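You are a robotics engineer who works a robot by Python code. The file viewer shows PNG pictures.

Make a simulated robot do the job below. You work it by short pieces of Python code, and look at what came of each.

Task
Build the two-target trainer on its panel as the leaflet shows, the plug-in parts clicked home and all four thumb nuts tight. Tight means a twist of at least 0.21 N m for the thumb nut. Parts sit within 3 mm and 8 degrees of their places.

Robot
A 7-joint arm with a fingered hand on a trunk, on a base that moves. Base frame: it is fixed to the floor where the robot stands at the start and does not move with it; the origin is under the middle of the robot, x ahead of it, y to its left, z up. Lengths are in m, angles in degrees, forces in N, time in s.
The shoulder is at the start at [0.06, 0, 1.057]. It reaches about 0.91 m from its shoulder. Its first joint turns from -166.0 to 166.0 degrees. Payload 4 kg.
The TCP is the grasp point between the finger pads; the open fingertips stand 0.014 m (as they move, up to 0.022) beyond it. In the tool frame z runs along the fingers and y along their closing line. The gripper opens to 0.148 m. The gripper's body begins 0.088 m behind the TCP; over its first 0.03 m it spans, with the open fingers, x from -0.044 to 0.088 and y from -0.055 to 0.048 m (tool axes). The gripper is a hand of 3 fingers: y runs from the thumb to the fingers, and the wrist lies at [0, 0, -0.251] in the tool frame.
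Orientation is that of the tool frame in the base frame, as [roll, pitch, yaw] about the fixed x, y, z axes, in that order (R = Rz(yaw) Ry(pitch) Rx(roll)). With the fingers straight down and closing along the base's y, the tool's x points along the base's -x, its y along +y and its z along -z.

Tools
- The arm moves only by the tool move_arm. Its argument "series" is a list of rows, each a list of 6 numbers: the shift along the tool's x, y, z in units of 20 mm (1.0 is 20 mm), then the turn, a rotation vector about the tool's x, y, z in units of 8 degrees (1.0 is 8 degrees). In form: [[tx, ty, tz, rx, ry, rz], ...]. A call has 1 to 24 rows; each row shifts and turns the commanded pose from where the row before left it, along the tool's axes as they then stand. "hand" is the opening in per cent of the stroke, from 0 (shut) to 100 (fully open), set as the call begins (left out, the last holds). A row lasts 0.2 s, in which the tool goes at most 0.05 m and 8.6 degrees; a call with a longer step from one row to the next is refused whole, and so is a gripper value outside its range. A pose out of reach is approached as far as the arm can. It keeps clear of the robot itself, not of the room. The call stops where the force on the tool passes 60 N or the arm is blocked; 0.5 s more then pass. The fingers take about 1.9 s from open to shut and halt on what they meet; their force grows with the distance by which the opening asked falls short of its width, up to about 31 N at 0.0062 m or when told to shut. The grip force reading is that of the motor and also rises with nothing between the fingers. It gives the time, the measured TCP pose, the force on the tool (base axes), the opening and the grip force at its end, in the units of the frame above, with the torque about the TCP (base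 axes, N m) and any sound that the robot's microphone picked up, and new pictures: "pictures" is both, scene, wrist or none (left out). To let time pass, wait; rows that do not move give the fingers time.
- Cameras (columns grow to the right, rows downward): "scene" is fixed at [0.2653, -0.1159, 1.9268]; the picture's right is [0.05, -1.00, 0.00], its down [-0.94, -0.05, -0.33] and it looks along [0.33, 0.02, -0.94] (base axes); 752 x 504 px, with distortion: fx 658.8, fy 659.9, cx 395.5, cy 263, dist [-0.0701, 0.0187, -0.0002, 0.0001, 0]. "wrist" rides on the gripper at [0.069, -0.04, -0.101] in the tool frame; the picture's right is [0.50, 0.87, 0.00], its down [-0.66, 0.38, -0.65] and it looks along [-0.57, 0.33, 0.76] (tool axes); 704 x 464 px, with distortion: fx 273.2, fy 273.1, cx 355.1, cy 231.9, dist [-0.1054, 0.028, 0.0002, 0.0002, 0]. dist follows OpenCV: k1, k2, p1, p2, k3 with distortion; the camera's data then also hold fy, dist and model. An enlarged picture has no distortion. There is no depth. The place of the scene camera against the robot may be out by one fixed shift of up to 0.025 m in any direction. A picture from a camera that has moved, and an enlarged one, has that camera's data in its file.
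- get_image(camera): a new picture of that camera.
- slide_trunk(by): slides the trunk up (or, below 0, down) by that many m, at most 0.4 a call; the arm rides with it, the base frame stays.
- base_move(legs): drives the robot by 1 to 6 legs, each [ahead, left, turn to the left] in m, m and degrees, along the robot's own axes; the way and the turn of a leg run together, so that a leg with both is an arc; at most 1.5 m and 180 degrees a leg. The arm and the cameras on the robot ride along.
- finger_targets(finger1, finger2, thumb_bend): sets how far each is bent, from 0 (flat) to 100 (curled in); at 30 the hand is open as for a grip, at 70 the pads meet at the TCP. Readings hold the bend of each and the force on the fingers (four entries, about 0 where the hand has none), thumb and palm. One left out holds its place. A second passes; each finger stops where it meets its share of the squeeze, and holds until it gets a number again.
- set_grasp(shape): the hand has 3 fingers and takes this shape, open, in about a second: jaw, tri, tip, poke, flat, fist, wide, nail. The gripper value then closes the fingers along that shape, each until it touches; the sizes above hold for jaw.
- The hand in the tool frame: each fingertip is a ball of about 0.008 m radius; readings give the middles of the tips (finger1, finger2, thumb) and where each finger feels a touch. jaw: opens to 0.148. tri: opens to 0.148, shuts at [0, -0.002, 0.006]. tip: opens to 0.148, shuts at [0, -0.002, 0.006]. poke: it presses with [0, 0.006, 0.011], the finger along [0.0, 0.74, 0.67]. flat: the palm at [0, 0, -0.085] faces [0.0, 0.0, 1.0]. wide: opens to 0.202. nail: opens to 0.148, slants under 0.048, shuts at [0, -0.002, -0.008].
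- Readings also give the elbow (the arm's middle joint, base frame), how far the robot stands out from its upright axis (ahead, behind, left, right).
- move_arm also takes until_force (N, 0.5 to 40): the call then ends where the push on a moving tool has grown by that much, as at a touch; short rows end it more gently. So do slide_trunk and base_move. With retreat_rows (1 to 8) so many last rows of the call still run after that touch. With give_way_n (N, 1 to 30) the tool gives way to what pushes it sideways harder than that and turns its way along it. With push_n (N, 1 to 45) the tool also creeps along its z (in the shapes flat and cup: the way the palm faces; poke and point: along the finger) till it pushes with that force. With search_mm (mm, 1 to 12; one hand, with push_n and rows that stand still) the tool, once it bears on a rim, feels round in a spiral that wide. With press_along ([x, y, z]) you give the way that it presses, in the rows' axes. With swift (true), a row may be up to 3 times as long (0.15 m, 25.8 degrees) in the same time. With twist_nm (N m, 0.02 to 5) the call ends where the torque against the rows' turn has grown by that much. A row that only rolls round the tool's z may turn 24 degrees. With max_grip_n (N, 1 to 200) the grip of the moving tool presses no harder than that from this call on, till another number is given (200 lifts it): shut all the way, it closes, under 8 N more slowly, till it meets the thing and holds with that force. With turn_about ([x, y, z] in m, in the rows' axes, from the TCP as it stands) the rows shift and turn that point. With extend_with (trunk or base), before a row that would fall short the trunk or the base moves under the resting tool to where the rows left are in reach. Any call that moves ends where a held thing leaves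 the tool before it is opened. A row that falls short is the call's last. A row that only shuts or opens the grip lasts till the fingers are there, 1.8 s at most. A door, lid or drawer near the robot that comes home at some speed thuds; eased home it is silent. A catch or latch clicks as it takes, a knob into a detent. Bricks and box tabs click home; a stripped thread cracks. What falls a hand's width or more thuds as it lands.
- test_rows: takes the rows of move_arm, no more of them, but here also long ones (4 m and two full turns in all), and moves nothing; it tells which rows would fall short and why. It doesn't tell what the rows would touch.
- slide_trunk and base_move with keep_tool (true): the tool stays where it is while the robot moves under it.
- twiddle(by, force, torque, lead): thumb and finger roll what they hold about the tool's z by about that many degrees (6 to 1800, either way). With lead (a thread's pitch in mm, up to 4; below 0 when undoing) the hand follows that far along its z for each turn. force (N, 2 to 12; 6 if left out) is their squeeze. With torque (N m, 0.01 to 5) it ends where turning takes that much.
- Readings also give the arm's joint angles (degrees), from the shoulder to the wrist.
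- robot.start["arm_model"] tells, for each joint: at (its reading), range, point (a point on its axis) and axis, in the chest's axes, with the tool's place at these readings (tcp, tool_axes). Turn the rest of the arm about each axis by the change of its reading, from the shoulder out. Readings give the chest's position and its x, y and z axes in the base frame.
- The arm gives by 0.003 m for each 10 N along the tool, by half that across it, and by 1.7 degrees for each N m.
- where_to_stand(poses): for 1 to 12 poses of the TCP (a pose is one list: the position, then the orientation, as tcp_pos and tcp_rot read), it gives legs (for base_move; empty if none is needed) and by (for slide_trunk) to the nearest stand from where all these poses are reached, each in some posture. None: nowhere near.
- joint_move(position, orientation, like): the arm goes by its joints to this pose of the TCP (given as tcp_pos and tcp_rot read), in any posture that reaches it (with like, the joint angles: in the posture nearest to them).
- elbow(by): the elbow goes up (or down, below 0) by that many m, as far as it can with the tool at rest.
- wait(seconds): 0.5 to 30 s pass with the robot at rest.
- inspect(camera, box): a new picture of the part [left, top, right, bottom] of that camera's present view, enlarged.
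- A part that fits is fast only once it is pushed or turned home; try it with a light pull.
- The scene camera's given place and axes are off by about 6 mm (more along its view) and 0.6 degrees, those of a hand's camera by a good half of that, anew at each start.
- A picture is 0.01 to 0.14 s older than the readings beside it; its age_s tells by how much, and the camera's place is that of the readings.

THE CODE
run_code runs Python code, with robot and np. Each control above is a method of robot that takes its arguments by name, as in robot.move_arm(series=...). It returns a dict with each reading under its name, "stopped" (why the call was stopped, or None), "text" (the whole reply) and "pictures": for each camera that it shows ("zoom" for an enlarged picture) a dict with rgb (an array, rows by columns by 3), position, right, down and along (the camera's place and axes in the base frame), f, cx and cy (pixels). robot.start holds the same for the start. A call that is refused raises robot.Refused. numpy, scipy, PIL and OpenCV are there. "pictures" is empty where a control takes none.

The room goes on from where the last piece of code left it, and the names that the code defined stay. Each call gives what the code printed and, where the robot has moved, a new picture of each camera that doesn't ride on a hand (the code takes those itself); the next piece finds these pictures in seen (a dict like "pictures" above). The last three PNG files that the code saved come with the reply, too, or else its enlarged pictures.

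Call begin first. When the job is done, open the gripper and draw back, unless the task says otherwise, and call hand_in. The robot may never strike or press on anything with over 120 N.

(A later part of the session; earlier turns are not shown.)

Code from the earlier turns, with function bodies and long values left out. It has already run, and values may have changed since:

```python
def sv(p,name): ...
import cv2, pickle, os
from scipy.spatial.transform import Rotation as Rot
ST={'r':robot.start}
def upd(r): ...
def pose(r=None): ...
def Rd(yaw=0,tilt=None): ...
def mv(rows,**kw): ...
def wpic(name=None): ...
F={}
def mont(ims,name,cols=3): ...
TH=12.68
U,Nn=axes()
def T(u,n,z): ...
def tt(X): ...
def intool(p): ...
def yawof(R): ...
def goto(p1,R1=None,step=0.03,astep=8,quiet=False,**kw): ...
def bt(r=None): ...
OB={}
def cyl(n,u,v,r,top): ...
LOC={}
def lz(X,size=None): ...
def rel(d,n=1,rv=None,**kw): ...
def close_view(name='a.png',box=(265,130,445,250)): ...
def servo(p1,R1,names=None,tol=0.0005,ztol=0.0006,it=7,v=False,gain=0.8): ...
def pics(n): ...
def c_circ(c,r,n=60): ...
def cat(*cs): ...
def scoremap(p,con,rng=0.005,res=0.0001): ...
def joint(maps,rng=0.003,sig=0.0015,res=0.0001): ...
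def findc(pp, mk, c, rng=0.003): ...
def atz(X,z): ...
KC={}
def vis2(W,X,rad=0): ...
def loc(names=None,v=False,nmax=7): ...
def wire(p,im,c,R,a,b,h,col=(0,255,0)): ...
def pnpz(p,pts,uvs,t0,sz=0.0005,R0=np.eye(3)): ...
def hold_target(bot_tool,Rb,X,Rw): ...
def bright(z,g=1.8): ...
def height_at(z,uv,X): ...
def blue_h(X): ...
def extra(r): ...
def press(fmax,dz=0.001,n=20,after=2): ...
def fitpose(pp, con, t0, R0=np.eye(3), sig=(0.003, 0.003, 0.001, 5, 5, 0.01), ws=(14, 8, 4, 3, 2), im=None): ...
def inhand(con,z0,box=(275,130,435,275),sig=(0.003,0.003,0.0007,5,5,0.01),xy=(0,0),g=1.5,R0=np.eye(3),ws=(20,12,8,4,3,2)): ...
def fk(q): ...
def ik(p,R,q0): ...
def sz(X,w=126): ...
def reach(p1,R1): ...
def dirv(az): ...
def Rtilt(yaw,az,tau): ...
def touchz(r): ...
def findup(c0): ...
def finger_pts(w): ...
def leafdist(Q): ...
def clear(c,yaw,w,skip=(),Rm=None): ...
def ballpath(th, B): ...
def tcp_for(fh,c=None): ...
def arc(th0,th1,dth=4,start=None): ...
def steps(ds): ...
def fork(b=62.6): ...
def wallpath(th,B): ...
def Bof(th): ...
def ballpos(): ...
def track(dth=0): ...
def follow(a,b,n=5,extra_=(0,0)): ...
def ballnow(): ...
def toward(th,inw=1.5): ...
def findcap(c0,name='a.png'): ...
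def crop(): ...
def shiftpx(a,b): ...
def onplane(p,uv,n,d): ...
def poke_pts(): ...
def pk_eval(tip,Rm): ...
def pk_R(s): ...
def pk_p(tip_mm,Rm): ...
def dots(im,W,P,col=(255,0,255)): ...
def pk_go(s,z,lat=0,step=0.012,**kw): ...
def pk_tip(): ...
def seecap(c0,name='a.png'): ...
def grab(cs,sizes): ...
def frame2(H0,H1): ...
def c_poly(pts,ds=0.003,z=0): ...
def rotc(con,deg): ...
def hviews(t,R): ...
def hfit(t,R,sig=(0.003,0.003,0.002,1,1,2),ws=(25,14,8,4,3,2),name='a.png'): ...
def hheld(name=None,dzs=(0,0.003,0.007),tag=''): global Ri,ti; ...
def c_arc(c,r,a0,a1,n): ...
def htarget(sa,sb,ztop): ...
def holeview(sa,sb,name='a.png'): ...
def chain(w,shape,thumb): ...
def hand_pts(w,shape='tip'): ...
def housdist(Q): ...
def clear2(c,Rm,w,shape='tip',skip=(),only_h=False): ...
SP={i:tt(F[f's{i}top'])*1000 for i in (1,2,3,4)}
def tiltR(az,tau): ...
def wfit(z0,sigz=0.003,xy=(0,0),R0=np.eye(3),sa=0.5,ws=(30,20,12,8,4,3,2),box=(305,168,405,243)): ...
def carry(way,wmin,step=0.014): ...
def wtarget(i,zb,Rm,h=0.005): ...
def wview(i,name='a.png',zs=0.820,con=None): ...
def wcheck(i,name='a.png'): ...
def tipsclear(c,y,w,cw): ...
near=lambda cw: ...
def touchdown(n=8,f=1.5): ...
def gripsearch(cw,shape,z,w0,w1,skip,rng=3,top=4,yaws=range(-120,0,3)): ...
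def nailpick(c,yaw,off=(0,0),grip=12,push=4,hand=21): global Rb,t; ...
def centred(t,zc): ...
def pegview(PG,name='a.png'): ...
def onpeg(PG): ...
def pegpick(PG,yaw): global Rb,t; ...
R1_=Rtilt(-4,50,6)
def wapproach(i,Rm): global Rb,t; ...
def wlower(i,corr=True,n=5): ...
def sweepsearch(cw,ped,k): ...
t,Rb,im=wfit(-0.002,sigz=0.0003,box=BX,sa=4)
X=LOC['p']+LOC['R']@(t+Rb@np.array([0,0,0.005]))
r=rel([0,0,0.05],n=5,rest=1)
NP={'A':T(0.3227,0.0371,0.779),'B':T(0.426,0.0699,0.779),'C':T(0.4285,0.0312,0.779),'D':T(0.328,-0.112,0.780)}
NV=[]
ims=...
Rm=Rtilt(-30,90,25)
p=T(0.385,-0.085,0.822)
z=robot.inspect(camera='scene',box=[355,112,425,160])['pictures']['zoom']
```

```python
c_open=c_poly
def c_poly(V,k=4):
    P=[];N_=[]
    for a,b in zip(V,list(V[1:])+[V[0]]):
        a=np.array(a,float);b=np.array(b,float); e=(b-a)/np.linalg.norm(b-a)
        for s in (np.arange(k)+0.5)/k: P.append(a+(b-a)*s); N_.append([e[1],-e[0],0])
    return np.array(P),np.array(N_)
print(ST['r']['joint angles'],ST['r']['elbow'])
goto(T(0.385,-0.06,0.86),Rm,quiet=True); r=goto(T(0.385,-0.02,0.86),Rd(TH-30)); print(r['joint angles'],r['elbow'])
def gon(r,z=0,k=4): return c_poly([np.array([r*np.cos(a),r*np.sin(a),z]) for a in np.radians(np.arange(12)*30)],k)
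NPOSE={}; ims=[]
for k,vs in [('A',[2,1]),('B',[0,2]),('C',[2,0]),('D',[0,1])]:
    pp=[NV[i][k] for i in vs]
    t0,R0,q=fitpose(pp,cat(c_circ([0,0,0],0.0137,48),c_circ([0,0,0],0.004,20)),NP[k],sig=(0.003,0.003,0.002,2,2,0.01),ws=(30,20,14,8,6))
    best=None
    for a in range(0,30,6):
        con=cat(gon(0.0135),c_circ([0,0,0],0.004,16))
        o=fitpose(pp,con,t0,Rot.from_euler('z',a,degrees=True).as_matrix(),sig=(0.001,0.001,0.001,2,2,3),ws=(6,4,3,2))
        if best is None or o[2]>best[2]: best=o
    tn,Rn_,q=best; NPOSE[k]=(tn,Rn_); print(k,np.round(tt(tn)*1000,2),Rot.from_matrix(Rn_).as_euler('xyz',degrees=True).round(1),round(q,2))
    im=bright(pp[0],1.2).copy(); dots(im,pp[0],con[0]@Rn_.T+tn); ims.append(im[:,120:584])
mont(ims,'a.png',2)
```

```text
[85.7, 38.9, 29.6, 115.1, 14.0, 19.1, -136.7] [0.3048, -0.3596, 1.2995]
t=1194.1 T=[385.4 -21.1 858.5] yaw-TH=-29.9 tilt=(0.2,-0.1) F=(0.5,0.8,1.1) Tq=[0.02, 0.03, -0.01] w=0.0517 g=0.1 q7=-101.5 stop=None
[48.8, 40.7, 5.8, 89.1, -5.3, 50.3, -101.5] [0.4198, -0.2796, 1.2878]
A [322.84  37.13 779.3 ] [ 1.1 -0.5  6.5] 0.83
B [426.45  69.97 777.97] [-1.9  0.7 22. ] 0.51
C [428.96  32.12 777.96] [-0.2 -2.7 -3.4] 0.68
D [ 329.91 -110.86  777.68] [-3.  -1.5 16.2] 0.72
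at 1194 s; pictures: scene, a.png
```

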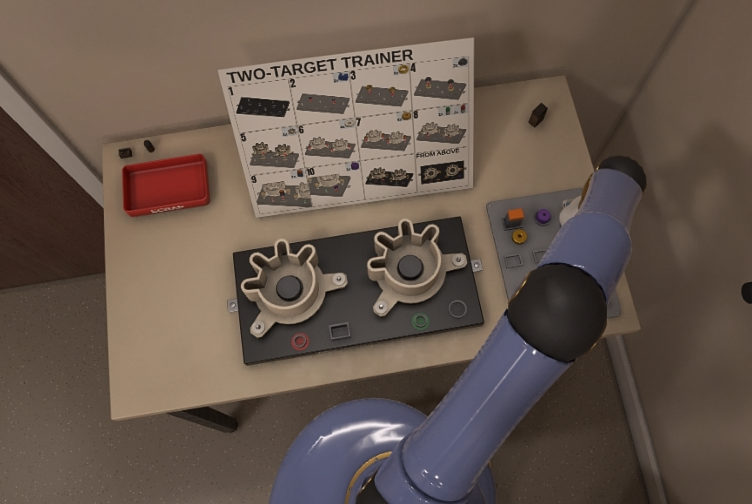

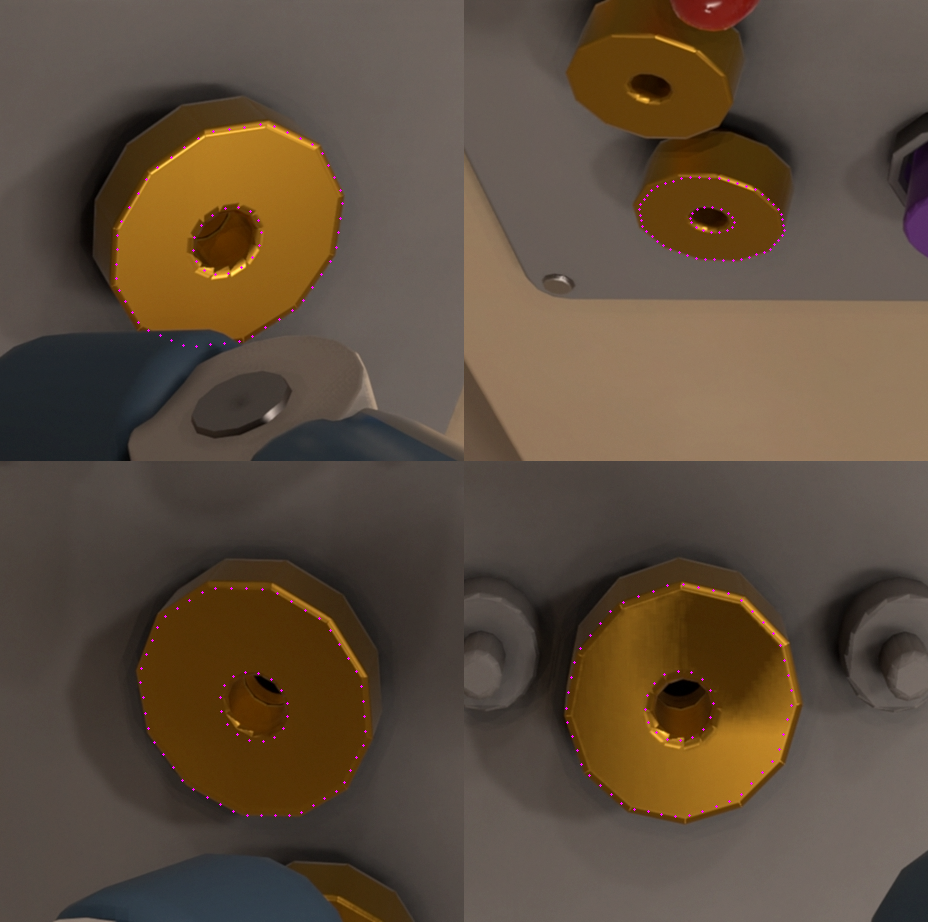

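```python
for k in 'ABCD':
    c=tt(NPOSE[k][0])*1000; cyl('nut'+k,c[0],c[1],14,778.8)
for k in 'ABCD':
    print(k); c=tt(NPOSE[k][0])*1000
    b=gripsearch(c,'tip',781.5,35,25,('nut'+k,),rng=1.5,top=2)
    print([(y,clear2(np.r_[c[:2],781.5],Rd(TH+y),35,skip=('nut'+k,'tray','table'))[0]) for y in range(-120,0,8)])
sv(NV[2]['A'],'a.png')
```

```text
A
   (1.9, 1.5, 0.0, -84, (2.5, 'nestor'), (2.5, 'nestor'))
   (1.9, 0.0, 0.0, -84, (2.0, 'nest1'), (1.9, 'nestor'))
[(-120, -8.8), (-112, -8.1), (-104, -4.2), (-96, -0.8), (-88, 0.9), (-80, 1.2), (-72, -0.9), (-64, -2.0), (-56, -5.4), (-48, -8.5), (-40, -8.9), (-32, -8.9), (-24, -8.9), (-16, -9.0), (-8, -9.1)]
B
   (3.0, 0.0, 0.0, -9, (3.2, 'nutC'), (3.2, 'nutC'))
   (3.0, 0.0, 0.0, -12, (4.6, 'nutC'), (4.6, 'nutC'))
[(-120, -1.2), (-112, -4.9), (-104, -8.0), (-96, -8.6), (-88, -8.6), (-80, -8.6), (-72, -8.6), (-64, -6.5), (-56, -5.3), (-48, -3.7), (-40, -0.4), (-32, 3.8), (-24, 7.4), (-16, 6.5), (-8, 2.7)]
C
   (3.0, 0.0, 0.0, -84, (3.8, 'ledG'), (4.5, 'ledG'))
   (3.0, 0.0, 0.0, -87, (5.7, 'ledG'), (6.2, 'ledG'))
[(-120, -8.6), (-112, -7.5), (-104, -3.2), (-96, 1.7), (-88, 5.8), (-80, 1.3), (-72, -3.5), (-64, -7.2), (-56, -8.3), (-48, -7.3), (-40, -8.6), (-32, -8.6), (-24, -8.6), (-16, -8.6), (-8, -9.0)]
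D
   (1.6, 0.0, 1.5, -87, (2.6, 'ped10'), (2.2, 'ped10'))
   (1.35, 1.5, 1.5, -87, (3.0, 'ped10'), (2.2, 'ped11'))
[(-120, -6.3), (-112, -5.6), (-104, -3.4), (-96, -0.5), (-88, 1.6), (-80, -1.7), (-72, -4.7), (-64, -5.8), (-56, -8.6), (-48, -8.6), (-40, -5.8), (-32, -5.1), (-24, -5.8), (-16, -7.9), (-8, -8.5)]
at 1194 s; pictures: a.png
```

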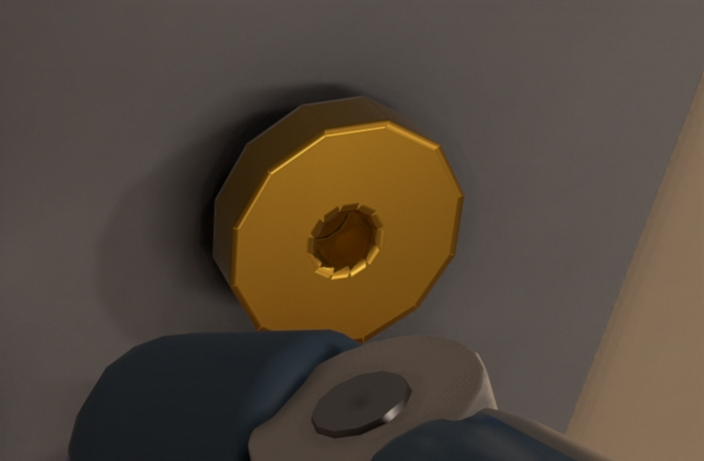

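```python
NUTC=cat(c_circ([0,0,0],0.0136,48),c_circ([0,0,0],0.0041,20))
NUTG=cat(gon(0.0138),c_circ([0,0,0],0.0041,16))
NB=(295,160,415,250)
def nfit(z0,sigz=0.003,xy=(0,0),sa=0.5,ws=(30,20,12,8,5),box=NB,R0=np.eye(3),ang=True):
    z=intool(close_view(None,box)); im=bright(z,1.2).copy()
    t0,Rq,q=fitpose(z,NUTC,np.array([xy[0],xy[1],z0]),R0,sig=(0.003,0.003,sigz,sa,sa,0.01),ws=ws)
    best=None
    for a in range(0,30,6):
        o=fitpose(z,NUTG,t0,Rq@Rot.from_euler('z',a,degrees=True).as_matrix(),sig=(0.0008,0.0008,min(sigz,0.001),min(sa,2),min(sa,2),3),ws=(6,4,3,2))
        if best is None or o[2]>best[2]: best=o
    t,R,q=best; dots(im,z,NUTG[0]@R.T+t); e=Rot.from_matrix(R).as_euler('zyx',degrees=True)
    print('nut',np.round(t*1000,2),'axis',np.degrees(R[:2,2]).round(1),'ang %.1f'%(e[0]%30),round(q,2)); return t,R,im
def nutpick(k,yaw,grip=7,off=(0,0),zt=0.0025,hand=24):
    global t,Rb
    Rg=Rd(TH+yaw); c=NPOSE[k][0]+(off[0]*U+off[1]*Nn)/1000; o=(off[0]*U+off[1]*Nn)/1000; mv([[0]*6]*2,hand=hand)
    goto(atz(c,0.85),Rg,quiet=True); goto(atz(c,0.815),Rg,quiet=True,step=0.012); goto(atz(c,0.802),Rg,quiet=True,step=0.006)
    for z_ in (0.0195,0.012,zt):
        p,R=pose(); t,Rb,im=nfit(p[2]-0.7785,box=(295,135,415,235) if z_>0.01 else NB,xy=(R.T@-o)[:2])
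        r=rel(R@(t-np.array([0,0,z_]))+o,n=3,rest=1,rv=Rot.from_matrix(Rg@R.T).as_rotvec(),until_force=3)
        if r['stopped']: bt(r); sv(im,'a.png'); raise RuntimeError('touch')
    t,Rb,im=nfit(zt,xy=(R.T@-o)[:2]); bt(r)
    r=mv([[0]*6]*4,hand=0,max_grip_n=grip); bt(r); r=mv([[0]*6]*2)
    t,Rb,im0=nfit(zt,sa=4,sigz=0.001)
    r=rel([0,0,0.012],n=3,rest=1); bt(r)
    t,Rb,im=nfit(zt,sa=4,sigz=0.001); mont([im0,im],'a.png')
nutpick('B',-22)
```

```text
nut [ 2.63  1.05 21.  ] axis [ 0.  -0.3] ang 29.2 0.81
nut [-0.26 -0.6  20.  ] axis [2.2 0.8] ang 25.6 0.88
nut [ 0.66 -0.39 11.23] axis [2.6 0.2] ang 25.3 0.86
nut [-1.99 -0.27  3.08] axis [1.1 0.1] ang 26.3 0.73
t=1202.9 T=[424.6  67.3 783.1] yaw-TH=-22.0 tilt=(0.2,0.0) F=(0.2,-1.4,0.5) Tq=[0.0, 0.04, -0.02] w=0.0348 g=0.0 q7=-106.4 stop=None
t=1204.3 T=[424.6  67.5 783.2] yaw-TH=-22.0 tilt=(0.2,0.0) F=(0.8,-0.1,0.8) Tq=[-0.02, 0.02, -0.01] w=0.0236 g=4.1 q7=-106.4 stop=None | mean force: [-0.46, 0.11, 0.11] | touch: [[0.0109, 0.0056, 0.0059], [-0.013, 0.0093, 0.0061], [-0.0009, -0.0125, 0.0059]]
nut [-0.88  0.26  2.09] axis [ 1.6 -1.5] ang 25.0 0.81
t=1206.5 T=[424.9  65.3 794.6] yaw-TH=-22.0 tilt=(0.2,0.0) F=(1.1,-1.5,-0.5) Tq=[0.01, 0.03, 0.0] w=0.0236 g=4.7 q7=-106.5 stop=None | touch: [[0.0113, 0.0058, 0.0055], [-0.0129, 0.0095, 0.0051], [-0.0011, -0.0132, 0.0055]]
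nut [-0.54 -0.03  1.55] axis [ 2.7 -1.3] ang 23.5 0.78
at 1207 s; pictures: scene, a.png
```

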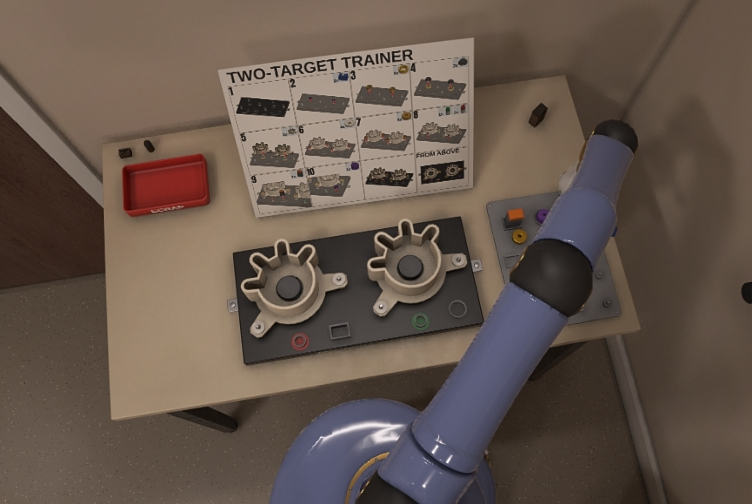

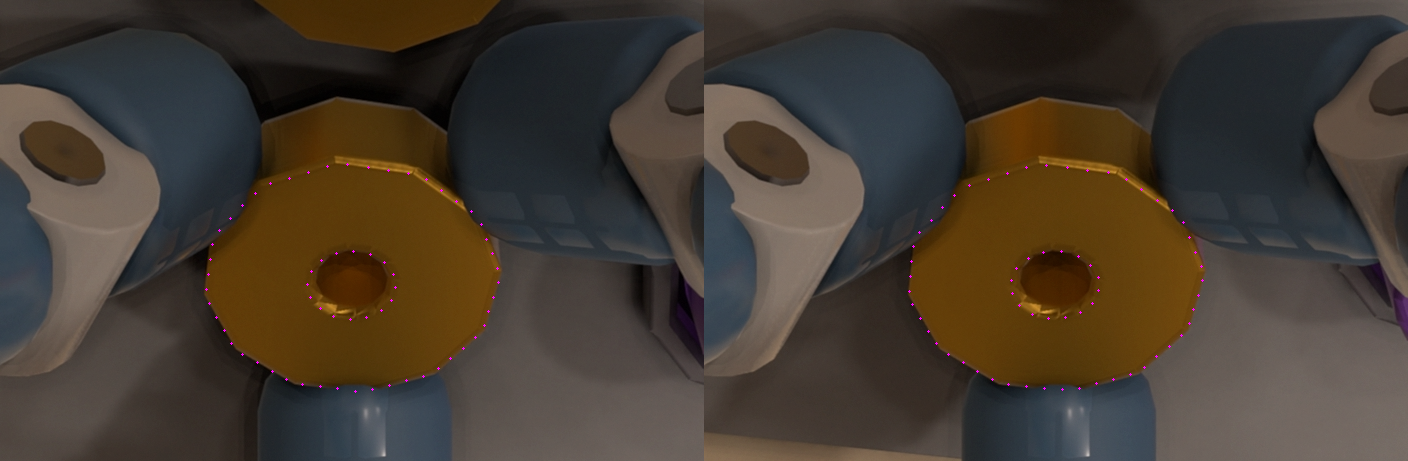

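```python
OB.pop('nutB')
carry([(424,62,830,-22),(400,10,850,-18),(345,-45,870,-12),(275,-75,885,-6),(200,-85,887,-4),(125,-85,887,-4),(50,-85,887,-4),(-25,-80,887,-4),(-100,-80,887,-4),(-175,-70,887,-4),(-250,-50,880,-4),(-310,-30,850,-4),(-320,-30,790,-4)],0.019)
t,Rb,im=nfit(0.002,sa=4,sigz=0.001)
r=rel([0,0,-0.010],n=3,rest=1); f0=np.array(mv([[0]*6]*3)['mean force']); r=touchdown(n=8,f=f0[2]+1.0); bt(r); close_view('a.png',NB)
```

```text
t=1226.2 T=[-321.1  -30.9  791.1] yaw-TH=-4.2 tilt=(-0.3,0.0) F=(-0.7,-0.2,0.2) Tq=[0.01, -0.03, 0.02] w=0.0229 g=6.6 q7=-24.2 stop=None | touch: [[0.0118, 0.0062, 0.0052], [-0.0135, 0.0077, 0.006], [-0.0007, -0.0131, 0.0056]]
nut [-0.85  0.34  2.46] axis [ 1.1 -0.2] ang 22.1 0.72
[-321.1  -30.4  780.5] [0.08, -0.45, -0.49] [5.6, 6.3, 0.1, 0.0, 6.8, 0.0]
[-321.2  -30.4  780. ] [-0.26, -0.38, -0.61] [5.7, 6.3, 0.1, 0.0, 6.8, 0.0]
[-319.9  -31.   779.4] [-0.01, 0.3, -0.66] [5.6, 6.3, 0.0, 0.0, 6.8, 0.0]
[-320.   -31.   778.9] [-0.14, 0.58, -0.22] [5.8, 6.5, 0.1, 0.0, 6.9, 0.1]
[-320.4  -30.8  777.9] [-0.47, -0.42, -0.6] [5.6, 6.5, 0.1, 0.0, 6.6, 0.1]
[-320.2  -31.4  777.5] [0.11, -0.14, -0.15] [5.8, 6.7, 0.1, 0.0, 6.8, 0.0]
[-320.2  -31.4  777. ] [-0.32, -0.53, 1.35] [6.2, 7.0, 0.1, 0.1, 7.3, 0.0]
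t=1232.8 T=[-320.2  -31.4  777. ] yaw-TH=-4.2 tilt=(-0.3,0.0) F=(0.4,-0.3,2.6) Tq=[-0.03, -0.02, 0.01] w=0.0239 g=6.9 q7=-23.5 stop=None | mean force: [-0.32, -0.53, 1.35] | touch: [[0.0117, 0.0054, 0.0047], [-0.0133, 0.0083, 0.006], [-0.0012, -0.0136, 0.0053]]
at 1233 s; pictures: scene, a.png
```

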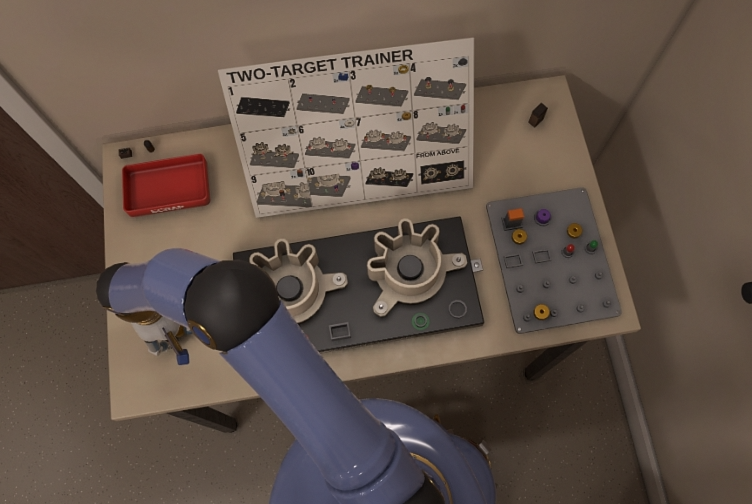

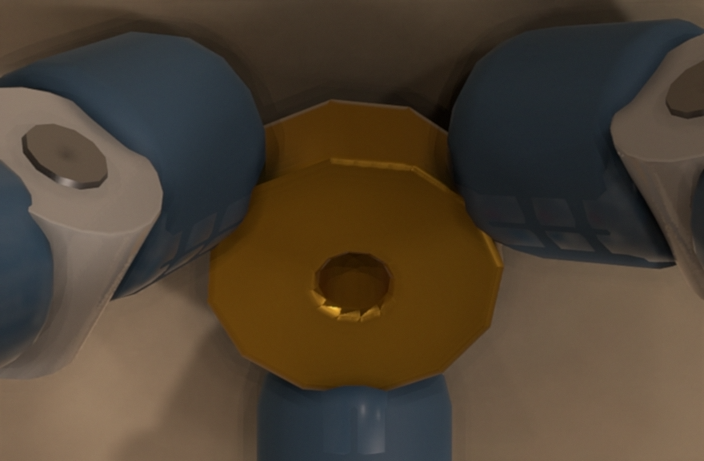

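```python
rel([0,0,0.0006],rest=1)
t,Rb,im0=nfit(0.002,sa=2,sigz=0.001)
r=upd(robot.twiddle(by=20,force=4)); print(r['text'])
t,Rb,im=nfit(0.002,sa=2,sigz=0.001); mont([im0,im],'a.png'); wpic('w.png')
```

```text
nut [-0.15  0.22  1.62] axis [-1.1 -0.4] ang 22.2 0.77
t: 1239.0
tcp_pos: [0.4945, 0.2696, 0.7756]
tcp_rot: [179.8, 0.1, 168.7]
force: [0.8, 0.5, -0.9]
mean force: [-0.17, -0.03, 0.85]
torque: [0.0, -0.01, 0.03]
width: 0.0307
gripper_force: 0.0
shape: tip
bend: [61.0, 61.0, 62.0]
finger forces: [0.1, 0.0, 0.1, 0.0, 0.0, 0.0]
fingertips: [[0.0211, 0.0119, 0.0061], [-0.0204, 0.0129, 0.0058], [0.0, -0.0239, 0.0067]]
joint angles: [-31.4, 47.5, 16.8, 96.8, -19.9, 38.5, -7.7]
elbow: [0.411, 0.0548, 1.2605]
trunk travel left (down, up): [-0.49, 0.1]
robot x, y, heading: [0.1606, -0.1502, 12.3]
stands out: [0.482, 0.346, 0.398, 0.309]
chest position: [0.1612, -0.1517, 1.056]
chest axes: [[0.9769, 0.2136, -0.0001], [-0.2136, 0.9769, -0.0002], [0.0, 0.0002, 1.0]]
fingers rolled: 20.0
strokes: 1
nut [-0.29  0.41  0.99] axis [ 0.9 -1.5] ang 19.2 0.88
at 1239 s; pictures: scene, a.png, w.png
```

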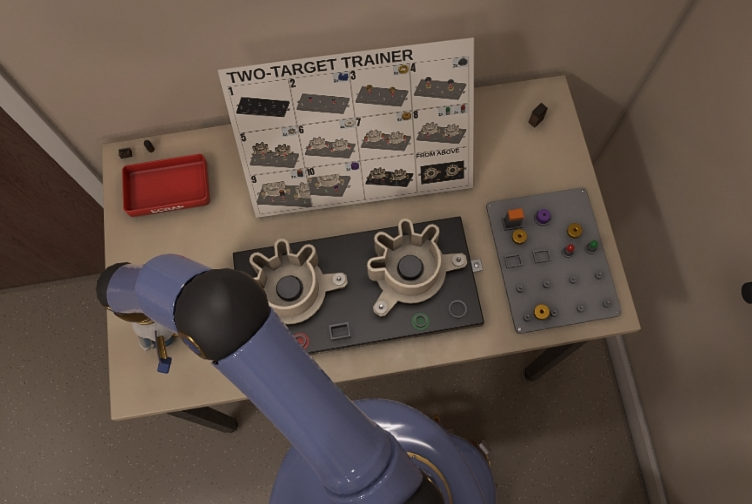

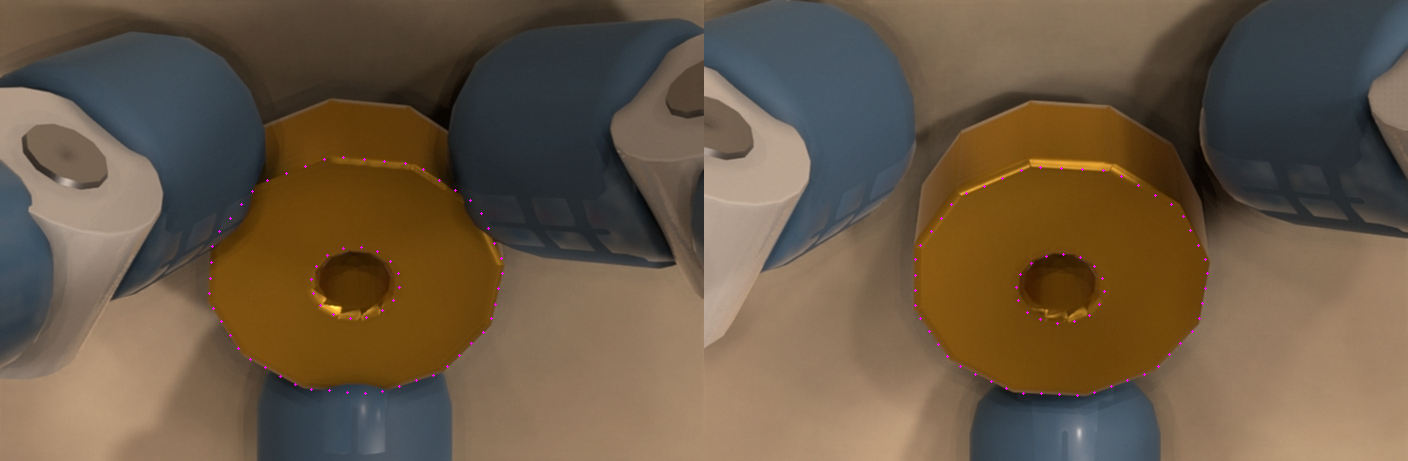

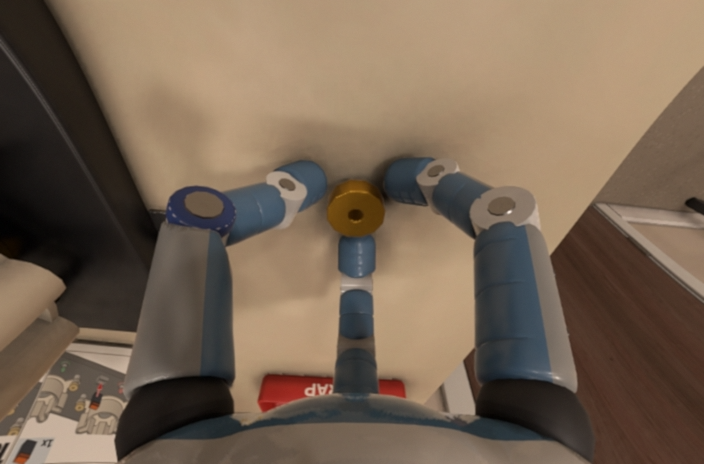

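```python
def Rz_(d): return Rot.from_euler('z',d,degrees=True).as_matrix()
def vt(v): return np.array([v@U,v@Nn,v[2]])
def sector(i,zball,w,az,tau,y0,cmin=1.5):
    # hand turned about the vertical stud axis; lean co-rotates
    ok=[]
    for d in range(-30,31,1):
        Rm=Rz_(d)@Rtilt(y0,az,tau); c=np.r_[SP[i][:2],zball]-6*vt(Rm[:,2])
        ok.append(clear2(c,Rm,w,only_h=True)>=cmin)
    best=(0,0,0);s=None
    for k,o in enumerate(ok+[False]):
        if o and s is None: s=k
        if not o and s is not None:
            if k-s-1>best[0]: best=(k-s-1,y0+s-30,y0+k-31)
            s=None
    return best
for i,y0 in [(1,-4),(2,-14),(4,-12)]:
    for zb in (831,823):
        print(i,zb,'upright',sector(i,zb,24,0,0,y0),[ (tau,max((sector(i,zb,24,az,tau,y0),az) for az in range(0,360,30))) for tau in (6,10)])
for i,azw in [(1,45),(2,180),(4,180)]:
    for top in (833,829,825.5):
        print('spin',i,top,[(tau,min(clear2(np.r_[SP[i][:2],top]-16.2*vt(Rtilt(y,azw,tau)[:,2]),Rtilt(y,azw,tau),1,only_h=True) for y in range(0,360,6))) for tau in (0,4,8)])
wpic('w.png');
```

```text
1 831 upright (22, -15, 7) [(6, ((48, -34, 14), 60)), (10, ((53, -34, 19), 60))]
1 823 upright (13, -10, 3) [(6, ((27, -18, 9), 60)), (10, ((44, -34, 10), 90))]
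2 831 upright (21, -20, 1) [(6, ((34, -18, 16), 60)), (10, ((33, -17, 16), 60))]
2 823 upright (2, -17, -15) [(6, ((8, -16, -8), 60)), (10, ((13, -16, -3), 60))]
4 831 upright (19, -19, 0) [(6, ((41, -23, 18), 150)), (10, ((44, -26, 18), 150))]
4 823 upright (12, -17, -5) [(6, ((26, -20, 6), 120)), (10, ((43, -25, 18), 150))]
spin 1 833 [(0, 1.2), (4, 3.6), (8, 6.1)]
spin 1 829 [(0, -0.7), (4, 1.9), (8, 4.6)]
spin 1 825.5 [(0, -2.6), (4, 0.4), (8, 3.4)]
spin 2 833 [(0, 1.6), (4, 4.2), (8, 6.6)]
spin 2 829 [(0, -0.3), (4, 2.4), (8, 4.6)]
spin 2 825.5 [(0, -2.1), (4, 0.8), (8, 2.4)]
spin 4 833 [(0, 1.0), (4, 3.5), (8, 5.9)]
spin 4 829 [(0, -0.9), (4, 1.7), (8, 4.4)]
spin 4 825.5 [(0, -2.8), (4, 0.2), (8, 3.2)]
at 1239 s; pictures: w.png
```

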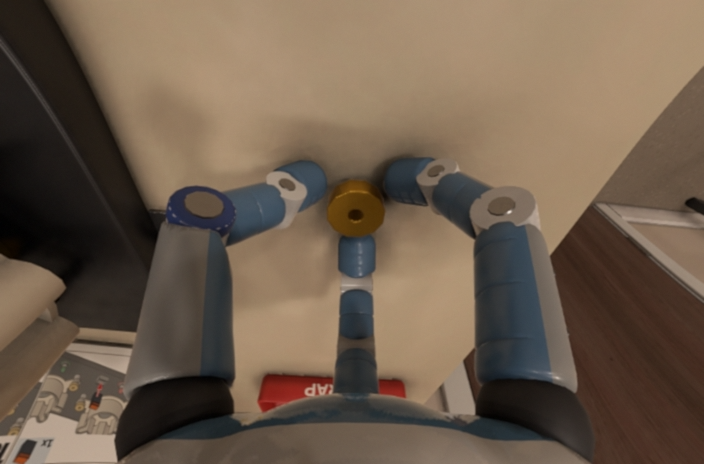

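```python
r=rel(pose()[1]@(t-np.array([0,0,0.0022])),rest=1)
r=mv([[0]*6]*4,hand=0,max_grip_n=7); bt(r); r=mv([[0]*6]*2)
r=rel([0,0,0.015],n=3,rest=1); t,Rb,im=nfit(0.0025,sa=3,sigz=0.001)
for i in (1,2,3,4): KC.pop(f'st{i}',None) if i==1 else None; cyl(f'wash{i}',SP[i][0],SP[i][1],11,810.7); KC[f'ws{i}']=c_circ(atz(F[f's{i}top'],0.8107),0.011,40)
Rn_=Rd(TH+3)
carry([(-310,-35,830,-15),(-260,-55,858,-5),(-205,-66,862,3),(-170,-62.5,858,3)],0.019)
def nview(i,name='a.png'):
    z=lz(atz(F[f's{i}top'],0.822),0.06); im=bright(z,1.2).copy(); dots(im,z,c_circ(atz(F[f's{i}top'],0.820),0.0021,20)[0],(0,255,0)); dots(im,z,c_circ(atz(F[f's{i}top'],0.8107),0.011,40)[0],(0,255,0))
    dots(im,z,(NUTG[0]@Rb.T+t)@LOC['R'].T+LOC['p']); sv(im,name)
t,Rb,im=nfit(0.0025,sa=3,sigz=0.001); sv(im,'b.png'); loc(v=True); nview(1); print(ST['r']['fingertips'])
```

```text
t=1240.7 T=[-320.6  -30.   776.8] yaw-TH=-24.0 tilt=(-0.1,0.2) F=(0.0,0.0,0.0) Tq=[0.02, -0.01, -0.04] w=0.0214 g=5.4 q7=-7.7 stop=None | mean force: [-0.2, -0.27, 0.42] | touch: [[0.0119, 0.0062, 0.0057], [-0.0121, 0.0064, 0.0064], [0.0, -0.0131, 0.0058]]
nut [ 0.55 -0.11  2.5 ] axis [ 1.  -1.1] ang 18.1 0.78
t=1247.3 T=[-168.7  -64.2  859. ] yaw-TH=2.7 tilt=(-0.0,0.3) F=(0.7,-1.4,-0.6) Tq=[0.0, -0.03, -0.03] w=0.0213 g=4.7 q7=-45.4 stop=None | touch: [[0.012, 0.0077, 0.0065], [-0.0123, 0.0068, 0.0062], [0.0001, -0.0138, 0.006]]
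nut [ 0.45 -0.18  2.26] axis [ 1.8 -1.1] ang 18.1 0.84
loc [-169.5   -64.07  858.91] yaw 2.47 tilt -0.05 0.26 ['ws1:0.13', 'lug1:0.23', 'sockR:0.60', 'red:0.68', 'st2:0.50', 'ws2:0.52', 'lug2:0.54'] d [-0.2  1.7  0.6]
[[0.0174, 0.0096, 0.0059], [-0.0171, 0.01, 0.0056], [-0.0003, -0.0187, 0.0063]]
at 1247 s; pictures: scene, b.png, a.png
```

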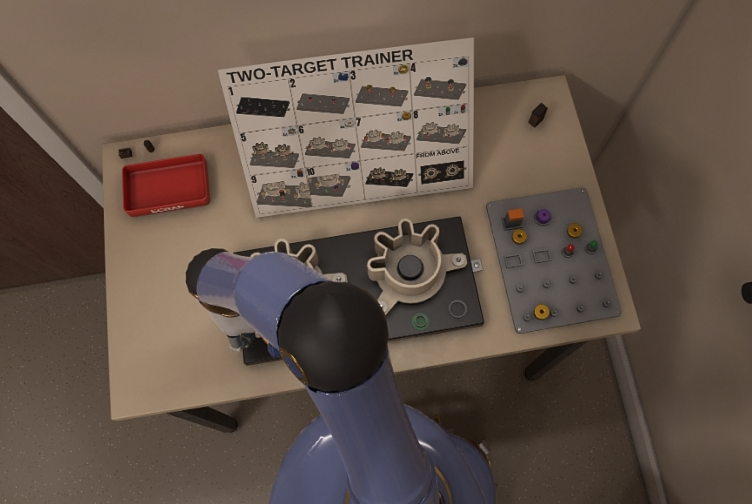

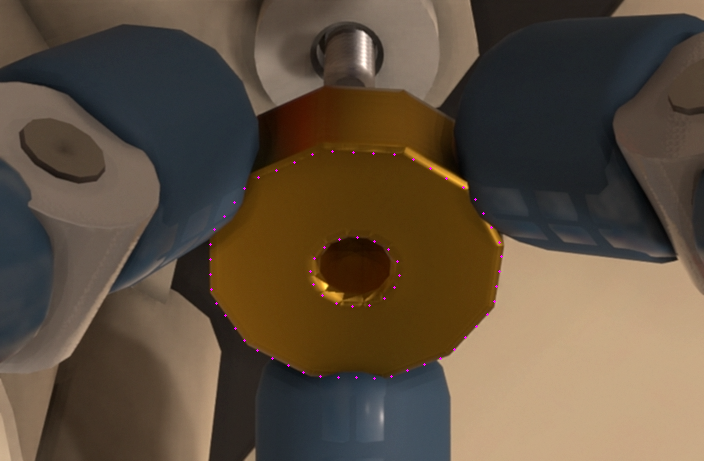

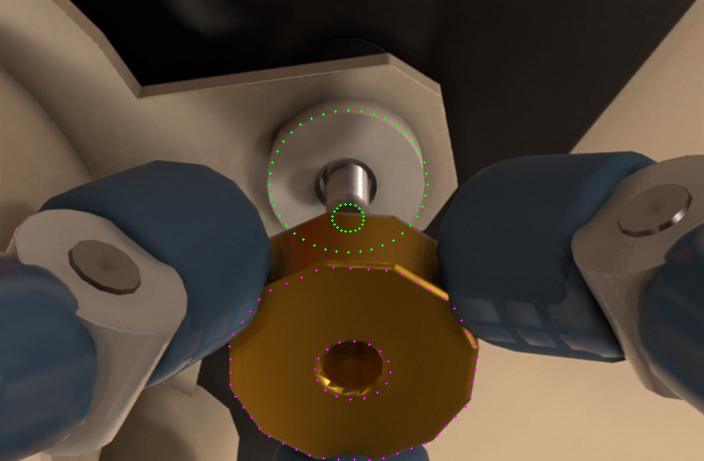

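```python
def ntarget(i,zb,Rm): return atz(F[f's{i}top'],zb)-Rm@np.array([tn[0],tn[1],tn[2]+0.015])
tn=np.array([0.0002,0.0001,0.0025])
pt=ntarget(1,0.8228,Rn_); print(clear2(tt(pt)*1000,Rn_,22,only_h=True))
r=rel(pt-LOC['p'],n=4,rest=1,until_force=3); servo(pt,Rn_,it=3,v=True); nview(1,'b.png')
f0=np.array(mv([[0]*6]*3)['mean force'])
for k in range(9):
    r=rel([0,0,-0.001],rest=2); print(np.round(tt(r['tcp_pos'])*1000,1),np.round(np.array(r['mean force'])-f0,2),r['finger forces'],extra(r))
    if r['mean force'][2]-f0[2]>1.5: break
t,Rb,im=nfit(0.0025,sa=3,sigz=0.001); loc(v=True); nview(1)
```

```text
5.4
loc [-170.89  -62.91  838.19] yaw 2.53 tilt -0.02 0.16 ['lug1:0.24', 'sockR:0.65', 'red:0.72', 'st2:0.61', 'ws2:0.37', 'lug2:0.34'] d [-1.2  0.5  0.4]
loc [-170.08  -62.6   840.68] yaw 3.01 tilt -0.00 0.20 ['lug1:0.18', 'sockR:0.63', 'red:0.71', 'st2:0.55', 'ws2:0.45', 'lug2:0.44'] d [-0.4  0.3  0.4]
loc [-170.05  -61.35  839.98] yaw 3.00 tilt 0.08 0.19 ['lug1:0.16', 'sockR:0.59', 'red:0.67', 'st2:0.55', 'ws2:0.43', 'lug2:0.40'] d [-1.3  1.2  0.8]
loc [-169.2   -62.87  840.77] yaw 3.13 tilt -0.01 0.22 ['ws1:0.17', 'sockR:0.56', 'red:0.63', 'st2:0.51', 'ws2:0.36', 'lug2:0.40'] d [-0.5  0.1  0.4]
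servo 2 [-0.58  0.77 -0.47] ang 0.25 ['ws1:0.17', 'sockR:0.56', 'red:0.63', 'st2:0.51', 'ws2:0.36', 'lug2:0.40']
[-169.8  -63.6  841. ] [-0.21 -0.15 -0.06] [4.6, 4.7, 0.1, 0.0, 5.5, 0.0] []
[-168.5  -62.9  839. ] [-0.29 -0.23 -0.27] [4.5, 4.9, 0.1, 0.0, 5.2, 0.0] []
[-169.1  -63.7  837.3] [-0.41 -0.25 -0.22] [4.5, 4.9, 0.0, 0.0, 5.1, 0.0] []
[-170.1  -62.9  836.7] [-0.05 -0.35 -0.32] [4.6, 4.5, 0.0, 0.0, 5.6, 0.0] []
[-170.2  -62.9  836.2] [-0.1   0.13  0.25] [4.5, 4.5, 0.0, 0.1, 5.7, 0.0] []
[-169.6  -61.7  833.3] [-0.22  0.16 -0.07] [4.7, 4.7, 0.0, 0.0, 5.4, 0.0] []
[-169.5  -62.6  834.3] [-0.09 -0.62  0.11] [4.6, 4.4, 0.0, 0.0, 5.8, 0.1] []
[-170.3  -62.3  832.4] [-0.22 -1.19 -0.94] [4.4, 5.1, 0.1, 0.1, 5.3, 0.1] []
[-170.3  -62.8  832.2] [ 1.59 -0.81  0.25] [5.2, 6.4, 0.1, 0.1, 7.3, 0.2] []
nut [ 0.21 -0.36  1.81] axis [ 2.  -1.6] ang 17.9 0.84
loc [-169.96  -62.48  832.09] yaw 3.02 tilt 0.08 0.30 ['ws1:0.13', 'sockR:0.64', 'red:0.70', 'st2:0.48', 'ws2:0.41', 'lug2:0.48'] d [ 0.6  0.7 -0.2]
at 1258 s; pictures: scene, b.png, a.png
```

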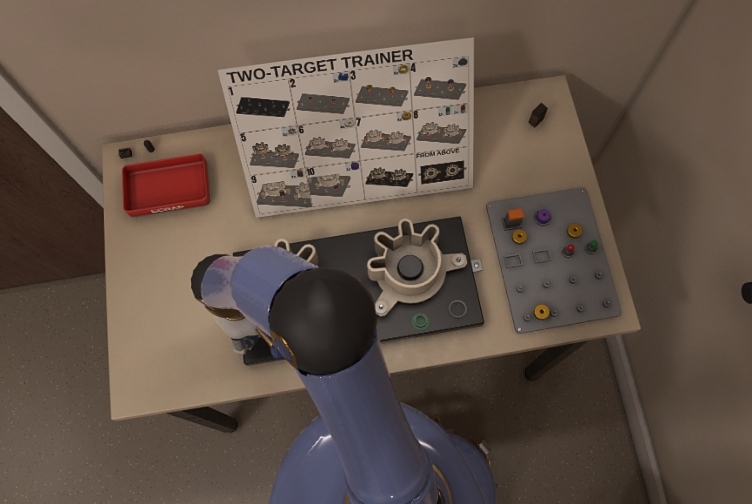

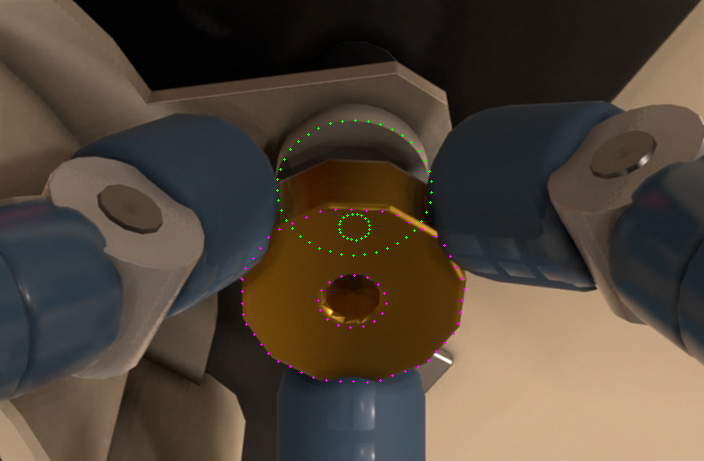

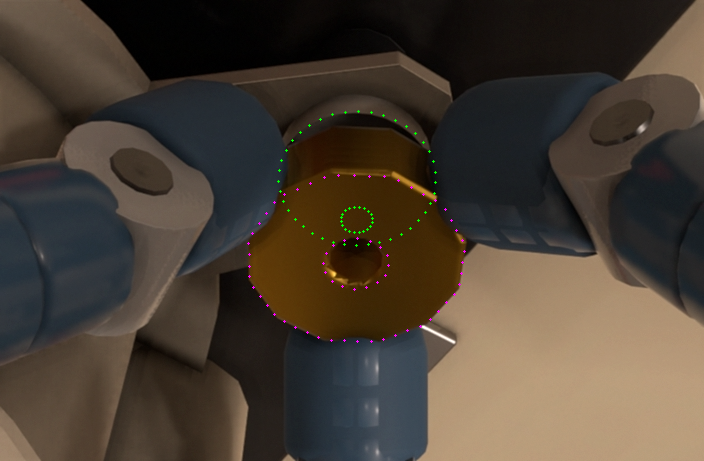

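```python
print([(y,clear2(np.r_[SP[1][:2],831.5],Rd(TH+y),22,only_h=True),clear2(np.r_[SP[1][:2],831.5],Rd(TH+y),31,only_h=True)) for y in range(-16,9,3)])
def st(r): print(np.round(tt(r['tcp_pos'])*1000,1),'yaw %.1f'%((yawof(pose()[1])-TH+180)%360-180),r.get('mean force',r['force']),'Tz',r['torque'][2],r['finger forces'],r['width'],r['stopped'] or '',extra(r))
r=mv([[0,0,0,0,0,4/8],[0]*6,[0]*6]); st(r)
for k in range(4):
    r=rel([0,0,-0.0007],rest=2); st(r)
    if r['mean force'][2]-f0[2]>2: break
r=mv([[0,0,0,0,0,3/8]]*3+[[0]*6]*2); st(r)
t,Rb,im=nfit(0.002,sa=3,sigz=0.001); loc(v=True); nview(1)
```

```text
[(-16, -0.1, -2.7), (-13, 1.3, -1.1), (-10, 2.9, 0.8), (-7, 4.6, 2.9), (-4, 6.6, 5.1), (-1, 5.3, 4.6), (2, 3.3, 2.4), (5, 1.4, 0.4), (8, -0.5, -1.7)]
[-171.2  -63.2  833.1] yaw -0.8 [2.3, -1.54, 0.29] Tz 0.03 [5.2, 7.0, 0.1, 0.0, 7.4, 0.0] 0.0234  []
[-170.9  -62.9  833.1] yaw -1.0 [1.38, -0.98, 0.5] Tz 0.04 [3.8, 5.2, 0.0, 0.1, 6.1, 0.0] 0.0219  []
[-170.8  -63.2  832.6] yaw -1.0 [2.62, -1.66, 2.28] Tz 0.01 [5.6, 7.1, 0.0, 0.0, 8.3, 0.0] 0.0221  []
[-169.9  -62.6  831.9] yaw -9.6 [0.71, -1.03, 3.67] Tz 0.02 [6.5, 6.8, 0.0, 0.0, 8.0, 0.0] 0.0221  []
nut [ 1.15 -0.59  0.62] axis [-0.3 -0.3] ang 17.1 0.77
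loc [-169.79  -62.36  831.75] yaw -9.72 tilt -0.00 0.25 ['sockR:0.67', 'red:0.72', 'rect:0.64', 'st2:0.55', 'ws2:0.33', 'lug2:0.43'] d [-0.9  0.4 -0.2]
at 1262 s; pictures: scene, a.png
```

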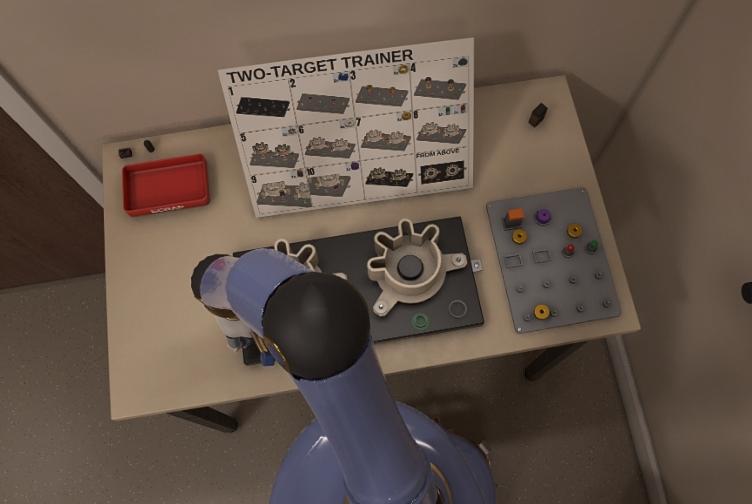

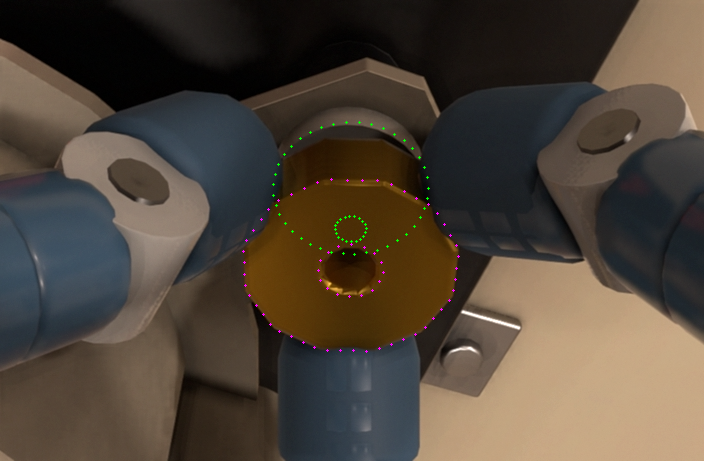

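```python
r=rel([0,0,0.0008],rest=1); r=mv([[0]*6]*3,hand=21.5); st(r)
r=rel([0,0,0.022],n=3,rv=[0,0,np.radians(6)],rest=1); st(r)
def nworld(i,name='a.png',z0=0.830,sa=1.0):
    loc(v=False); c=atz(F[f's{i}top'],z0); z=lz(c,0.05); im=bright(z,1.2).copy()
    t0,Rq,q=fitpose(z,NUTC,c,sig=(0.0005,0.0005,0.003,sa,sa,0.01),ws=(30,20,12,8,5)); best=None
    for a in range(0,30,6):
        o=fitpose(z,NUTG,t0,Rq@Rz_(a),sig=(0.0003,0.0003,0.001,sa,sa,3),ws=(6,4,3,2))
        if best is None or o[2]>best[2]: best=o
    t,R,q=best; dots(im,z,NUTG[0]@R.T+t); e=Rot.from_matrix(R).as_euler('zyx',degrees=True)
    cam=z['position']; v=t-cam; h=v.copy(); h[2]=0; s=((c-cam)[:2]@h[:2])/(h[:2]@h[:2]); zax=cam[2]+s*v[2]
    print('nut',i,np.round((tt(t)-tt(atz(c,0)))*1000,2),'z on axis %.2f'%(zax*1000),'tilt',np.degrees(vt(R[:,2])[:2]).round(1),'ang %.1f'%(e[0]%30),round(q,2))
    if name: sv(im,name)
    return zax,e[0]%30
nworld(1,sa=3)
```

```text
[-169.9  -62.4  832.2] yaw -9.6 [0.01, -0.26, 0.39] Tz -0.04 [0.0, 0.0, 0.0, 0.0, 0.1, 0.1] 0.0308  []
[-170.8  -63.7  853.4] yaw -4.0 [0.3, 0.2, -0.2] Tz 0.03 [0.0, 0.0, 0.1, 0.1, 0.0, 0.1] 0.0308  []
nut 1 [  0.3   -0.72 830.37] z on axis 829.14 tilt [-0.2 -1.2] ang 13.0 0.8
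at 1265 s; pictures: scene, a.png
```

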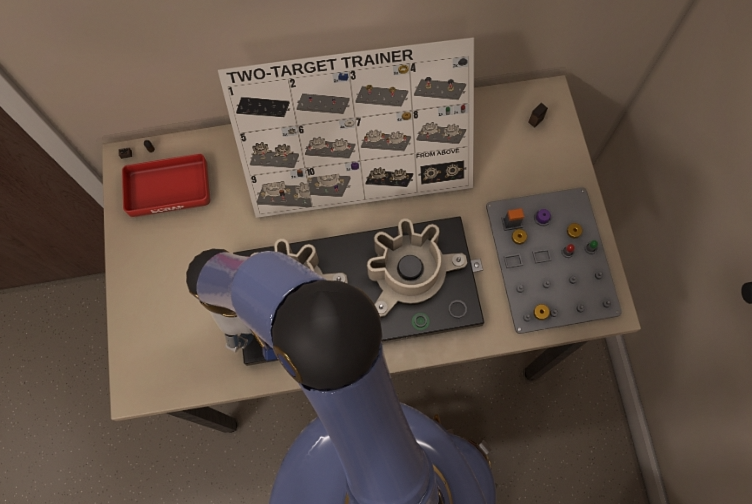

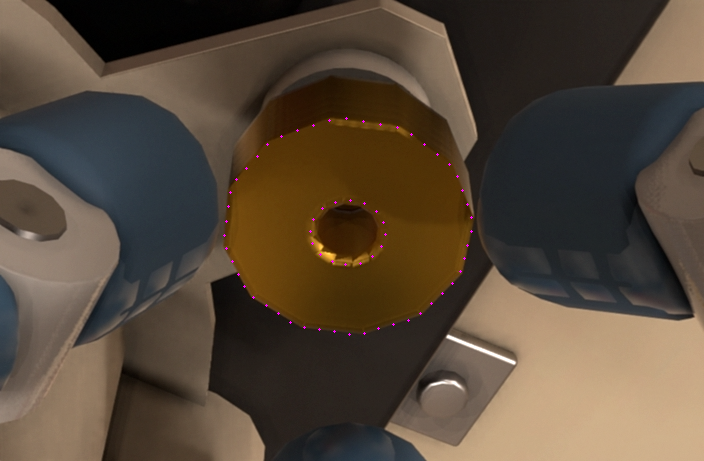

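```python
AZW={1:45,3:45,2:180,4:180}
def q7(): return ST['r']['joint angles'][6]
def roll(d,**kw):
    n=int(np.ceil(abs(d)/kw.pop('per',22))); return mv([[0,0,0,0,0,d/n/8]]*n+[[0]*6]*kw.pop('rest',0),**kw)
def spinpose(i,top,yaw,tau):
    Rm=Rtilt(yaw,AZW[i],tau); return atz(F[f's{i}top'],top)-Rm[:,2]*0.0162,Rm
r=rel([0,0,0.006],rest=0); r=mv([[0]*6]*3,hand=2.2); st(r)
pt,Rm=spinpose(1,0.834,-4,5)
goto(pt-(LOC['p']-LOC['p']),Rm,step=0.005,astep=2); servo(pt,Rm,it=2,v=True)
print([ (y,clear2(tt(spinpose(1,0.830,y,5)[0])*1000,Rtilt(y,45,5),3,only_h=True)) for y in range(-120,0,15)])
r=mv([[0]*6]*3,push_n=4); st(r); r=mv([[0]*6]*3,push_n=4); st(r); print(r.get('touch'))
z0=close_view(None,(295,125,415,215))
r=roll(40,per=10,push_n=4,rest=2); st(r)
z1_=close_view(None,(295,125,415,215)); mont([bright(z0,1.3),bright(z1_,1.3)],'a.png')
```

```text
[-171.1  -63.9  859.1] yaw -4.0 [-0.3, 0.07, 0.02] Tz 0.0 [0.1, 0.1, 0.1, 0.1, 0.1, 0.1] 0.0038  []
t=1268.7 T=[-171.9  -62.7  850.6] yaw-TH=-4.0 tilt=(3.3,3.2) F=(-0.6,-0.6,-0.2) Tq=[0.0, -0.03, 0.01] w=0.0039 g=0.2 q7=-31.8 stop=None
loc [-171.08  -62.23  849.68] yaw -4.01 tilt 3.31 3.29 ['lug1:0.14', 'sockR:0.67', 'red:0.72', 'rect:0.37', 'st2:0.49', 'ws2:0.44', 'lug2:0.47'] d [-0.2  0.7 -0.2]
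loc [-170.75  -62.85  849.54] yaw -3.90 tilt 3.38 3.76 ['lug1:0.21', 'sockR:0.59', 'red:0.65', 'rect:0.27', 'st2:0.50', 'ws2:0.42', 'lug2:0.40'] d [ 0.2 -0.   1.6]
servo 1 [-0.12 -0.45  0.6 ] ang 0.28 ['lug1:0.21', 'sockR:0.59', 'red:0.65', 'rect:0.27', 'st2:0.50', 'ws2:0.42', 'lug2:0.40']
[(-120, 12.7), (-105, 7.1), (-90, 3.5), (-75, 2.3), (-60, 3.5), (-45, 7.1), (-30, 12.7), (-15, 15.0)]
[-170.   -62.9  846.3] yaw -3.9 [0.66, -0.3, 0.37] Tz -0.01 [1.2, 0.1, 0.1, 0.1, 0.1, 0.1] 0.0039  []
[-171.1  -62.5  846. ] yaw -3.9 [-0.57, 0.22, 1.49] Tz 0.04 [3.7, 0.4, 0.0, 0.0, 0.1, 0.0] 0.0051  []
[[0.0052, 0.0058, 0.0143], [-0.0051, 0.0081, 0.0156], None]
[-168.3  -62.6  847.5] yaw -43.7 [-0.46, -2.63, 4.88] Tz 0.03 [3.0, 0.0, 0.1, 0.1, 2.5, 0.1] 0.0027  []
at 1273 s; pictures: scene, a.png
```

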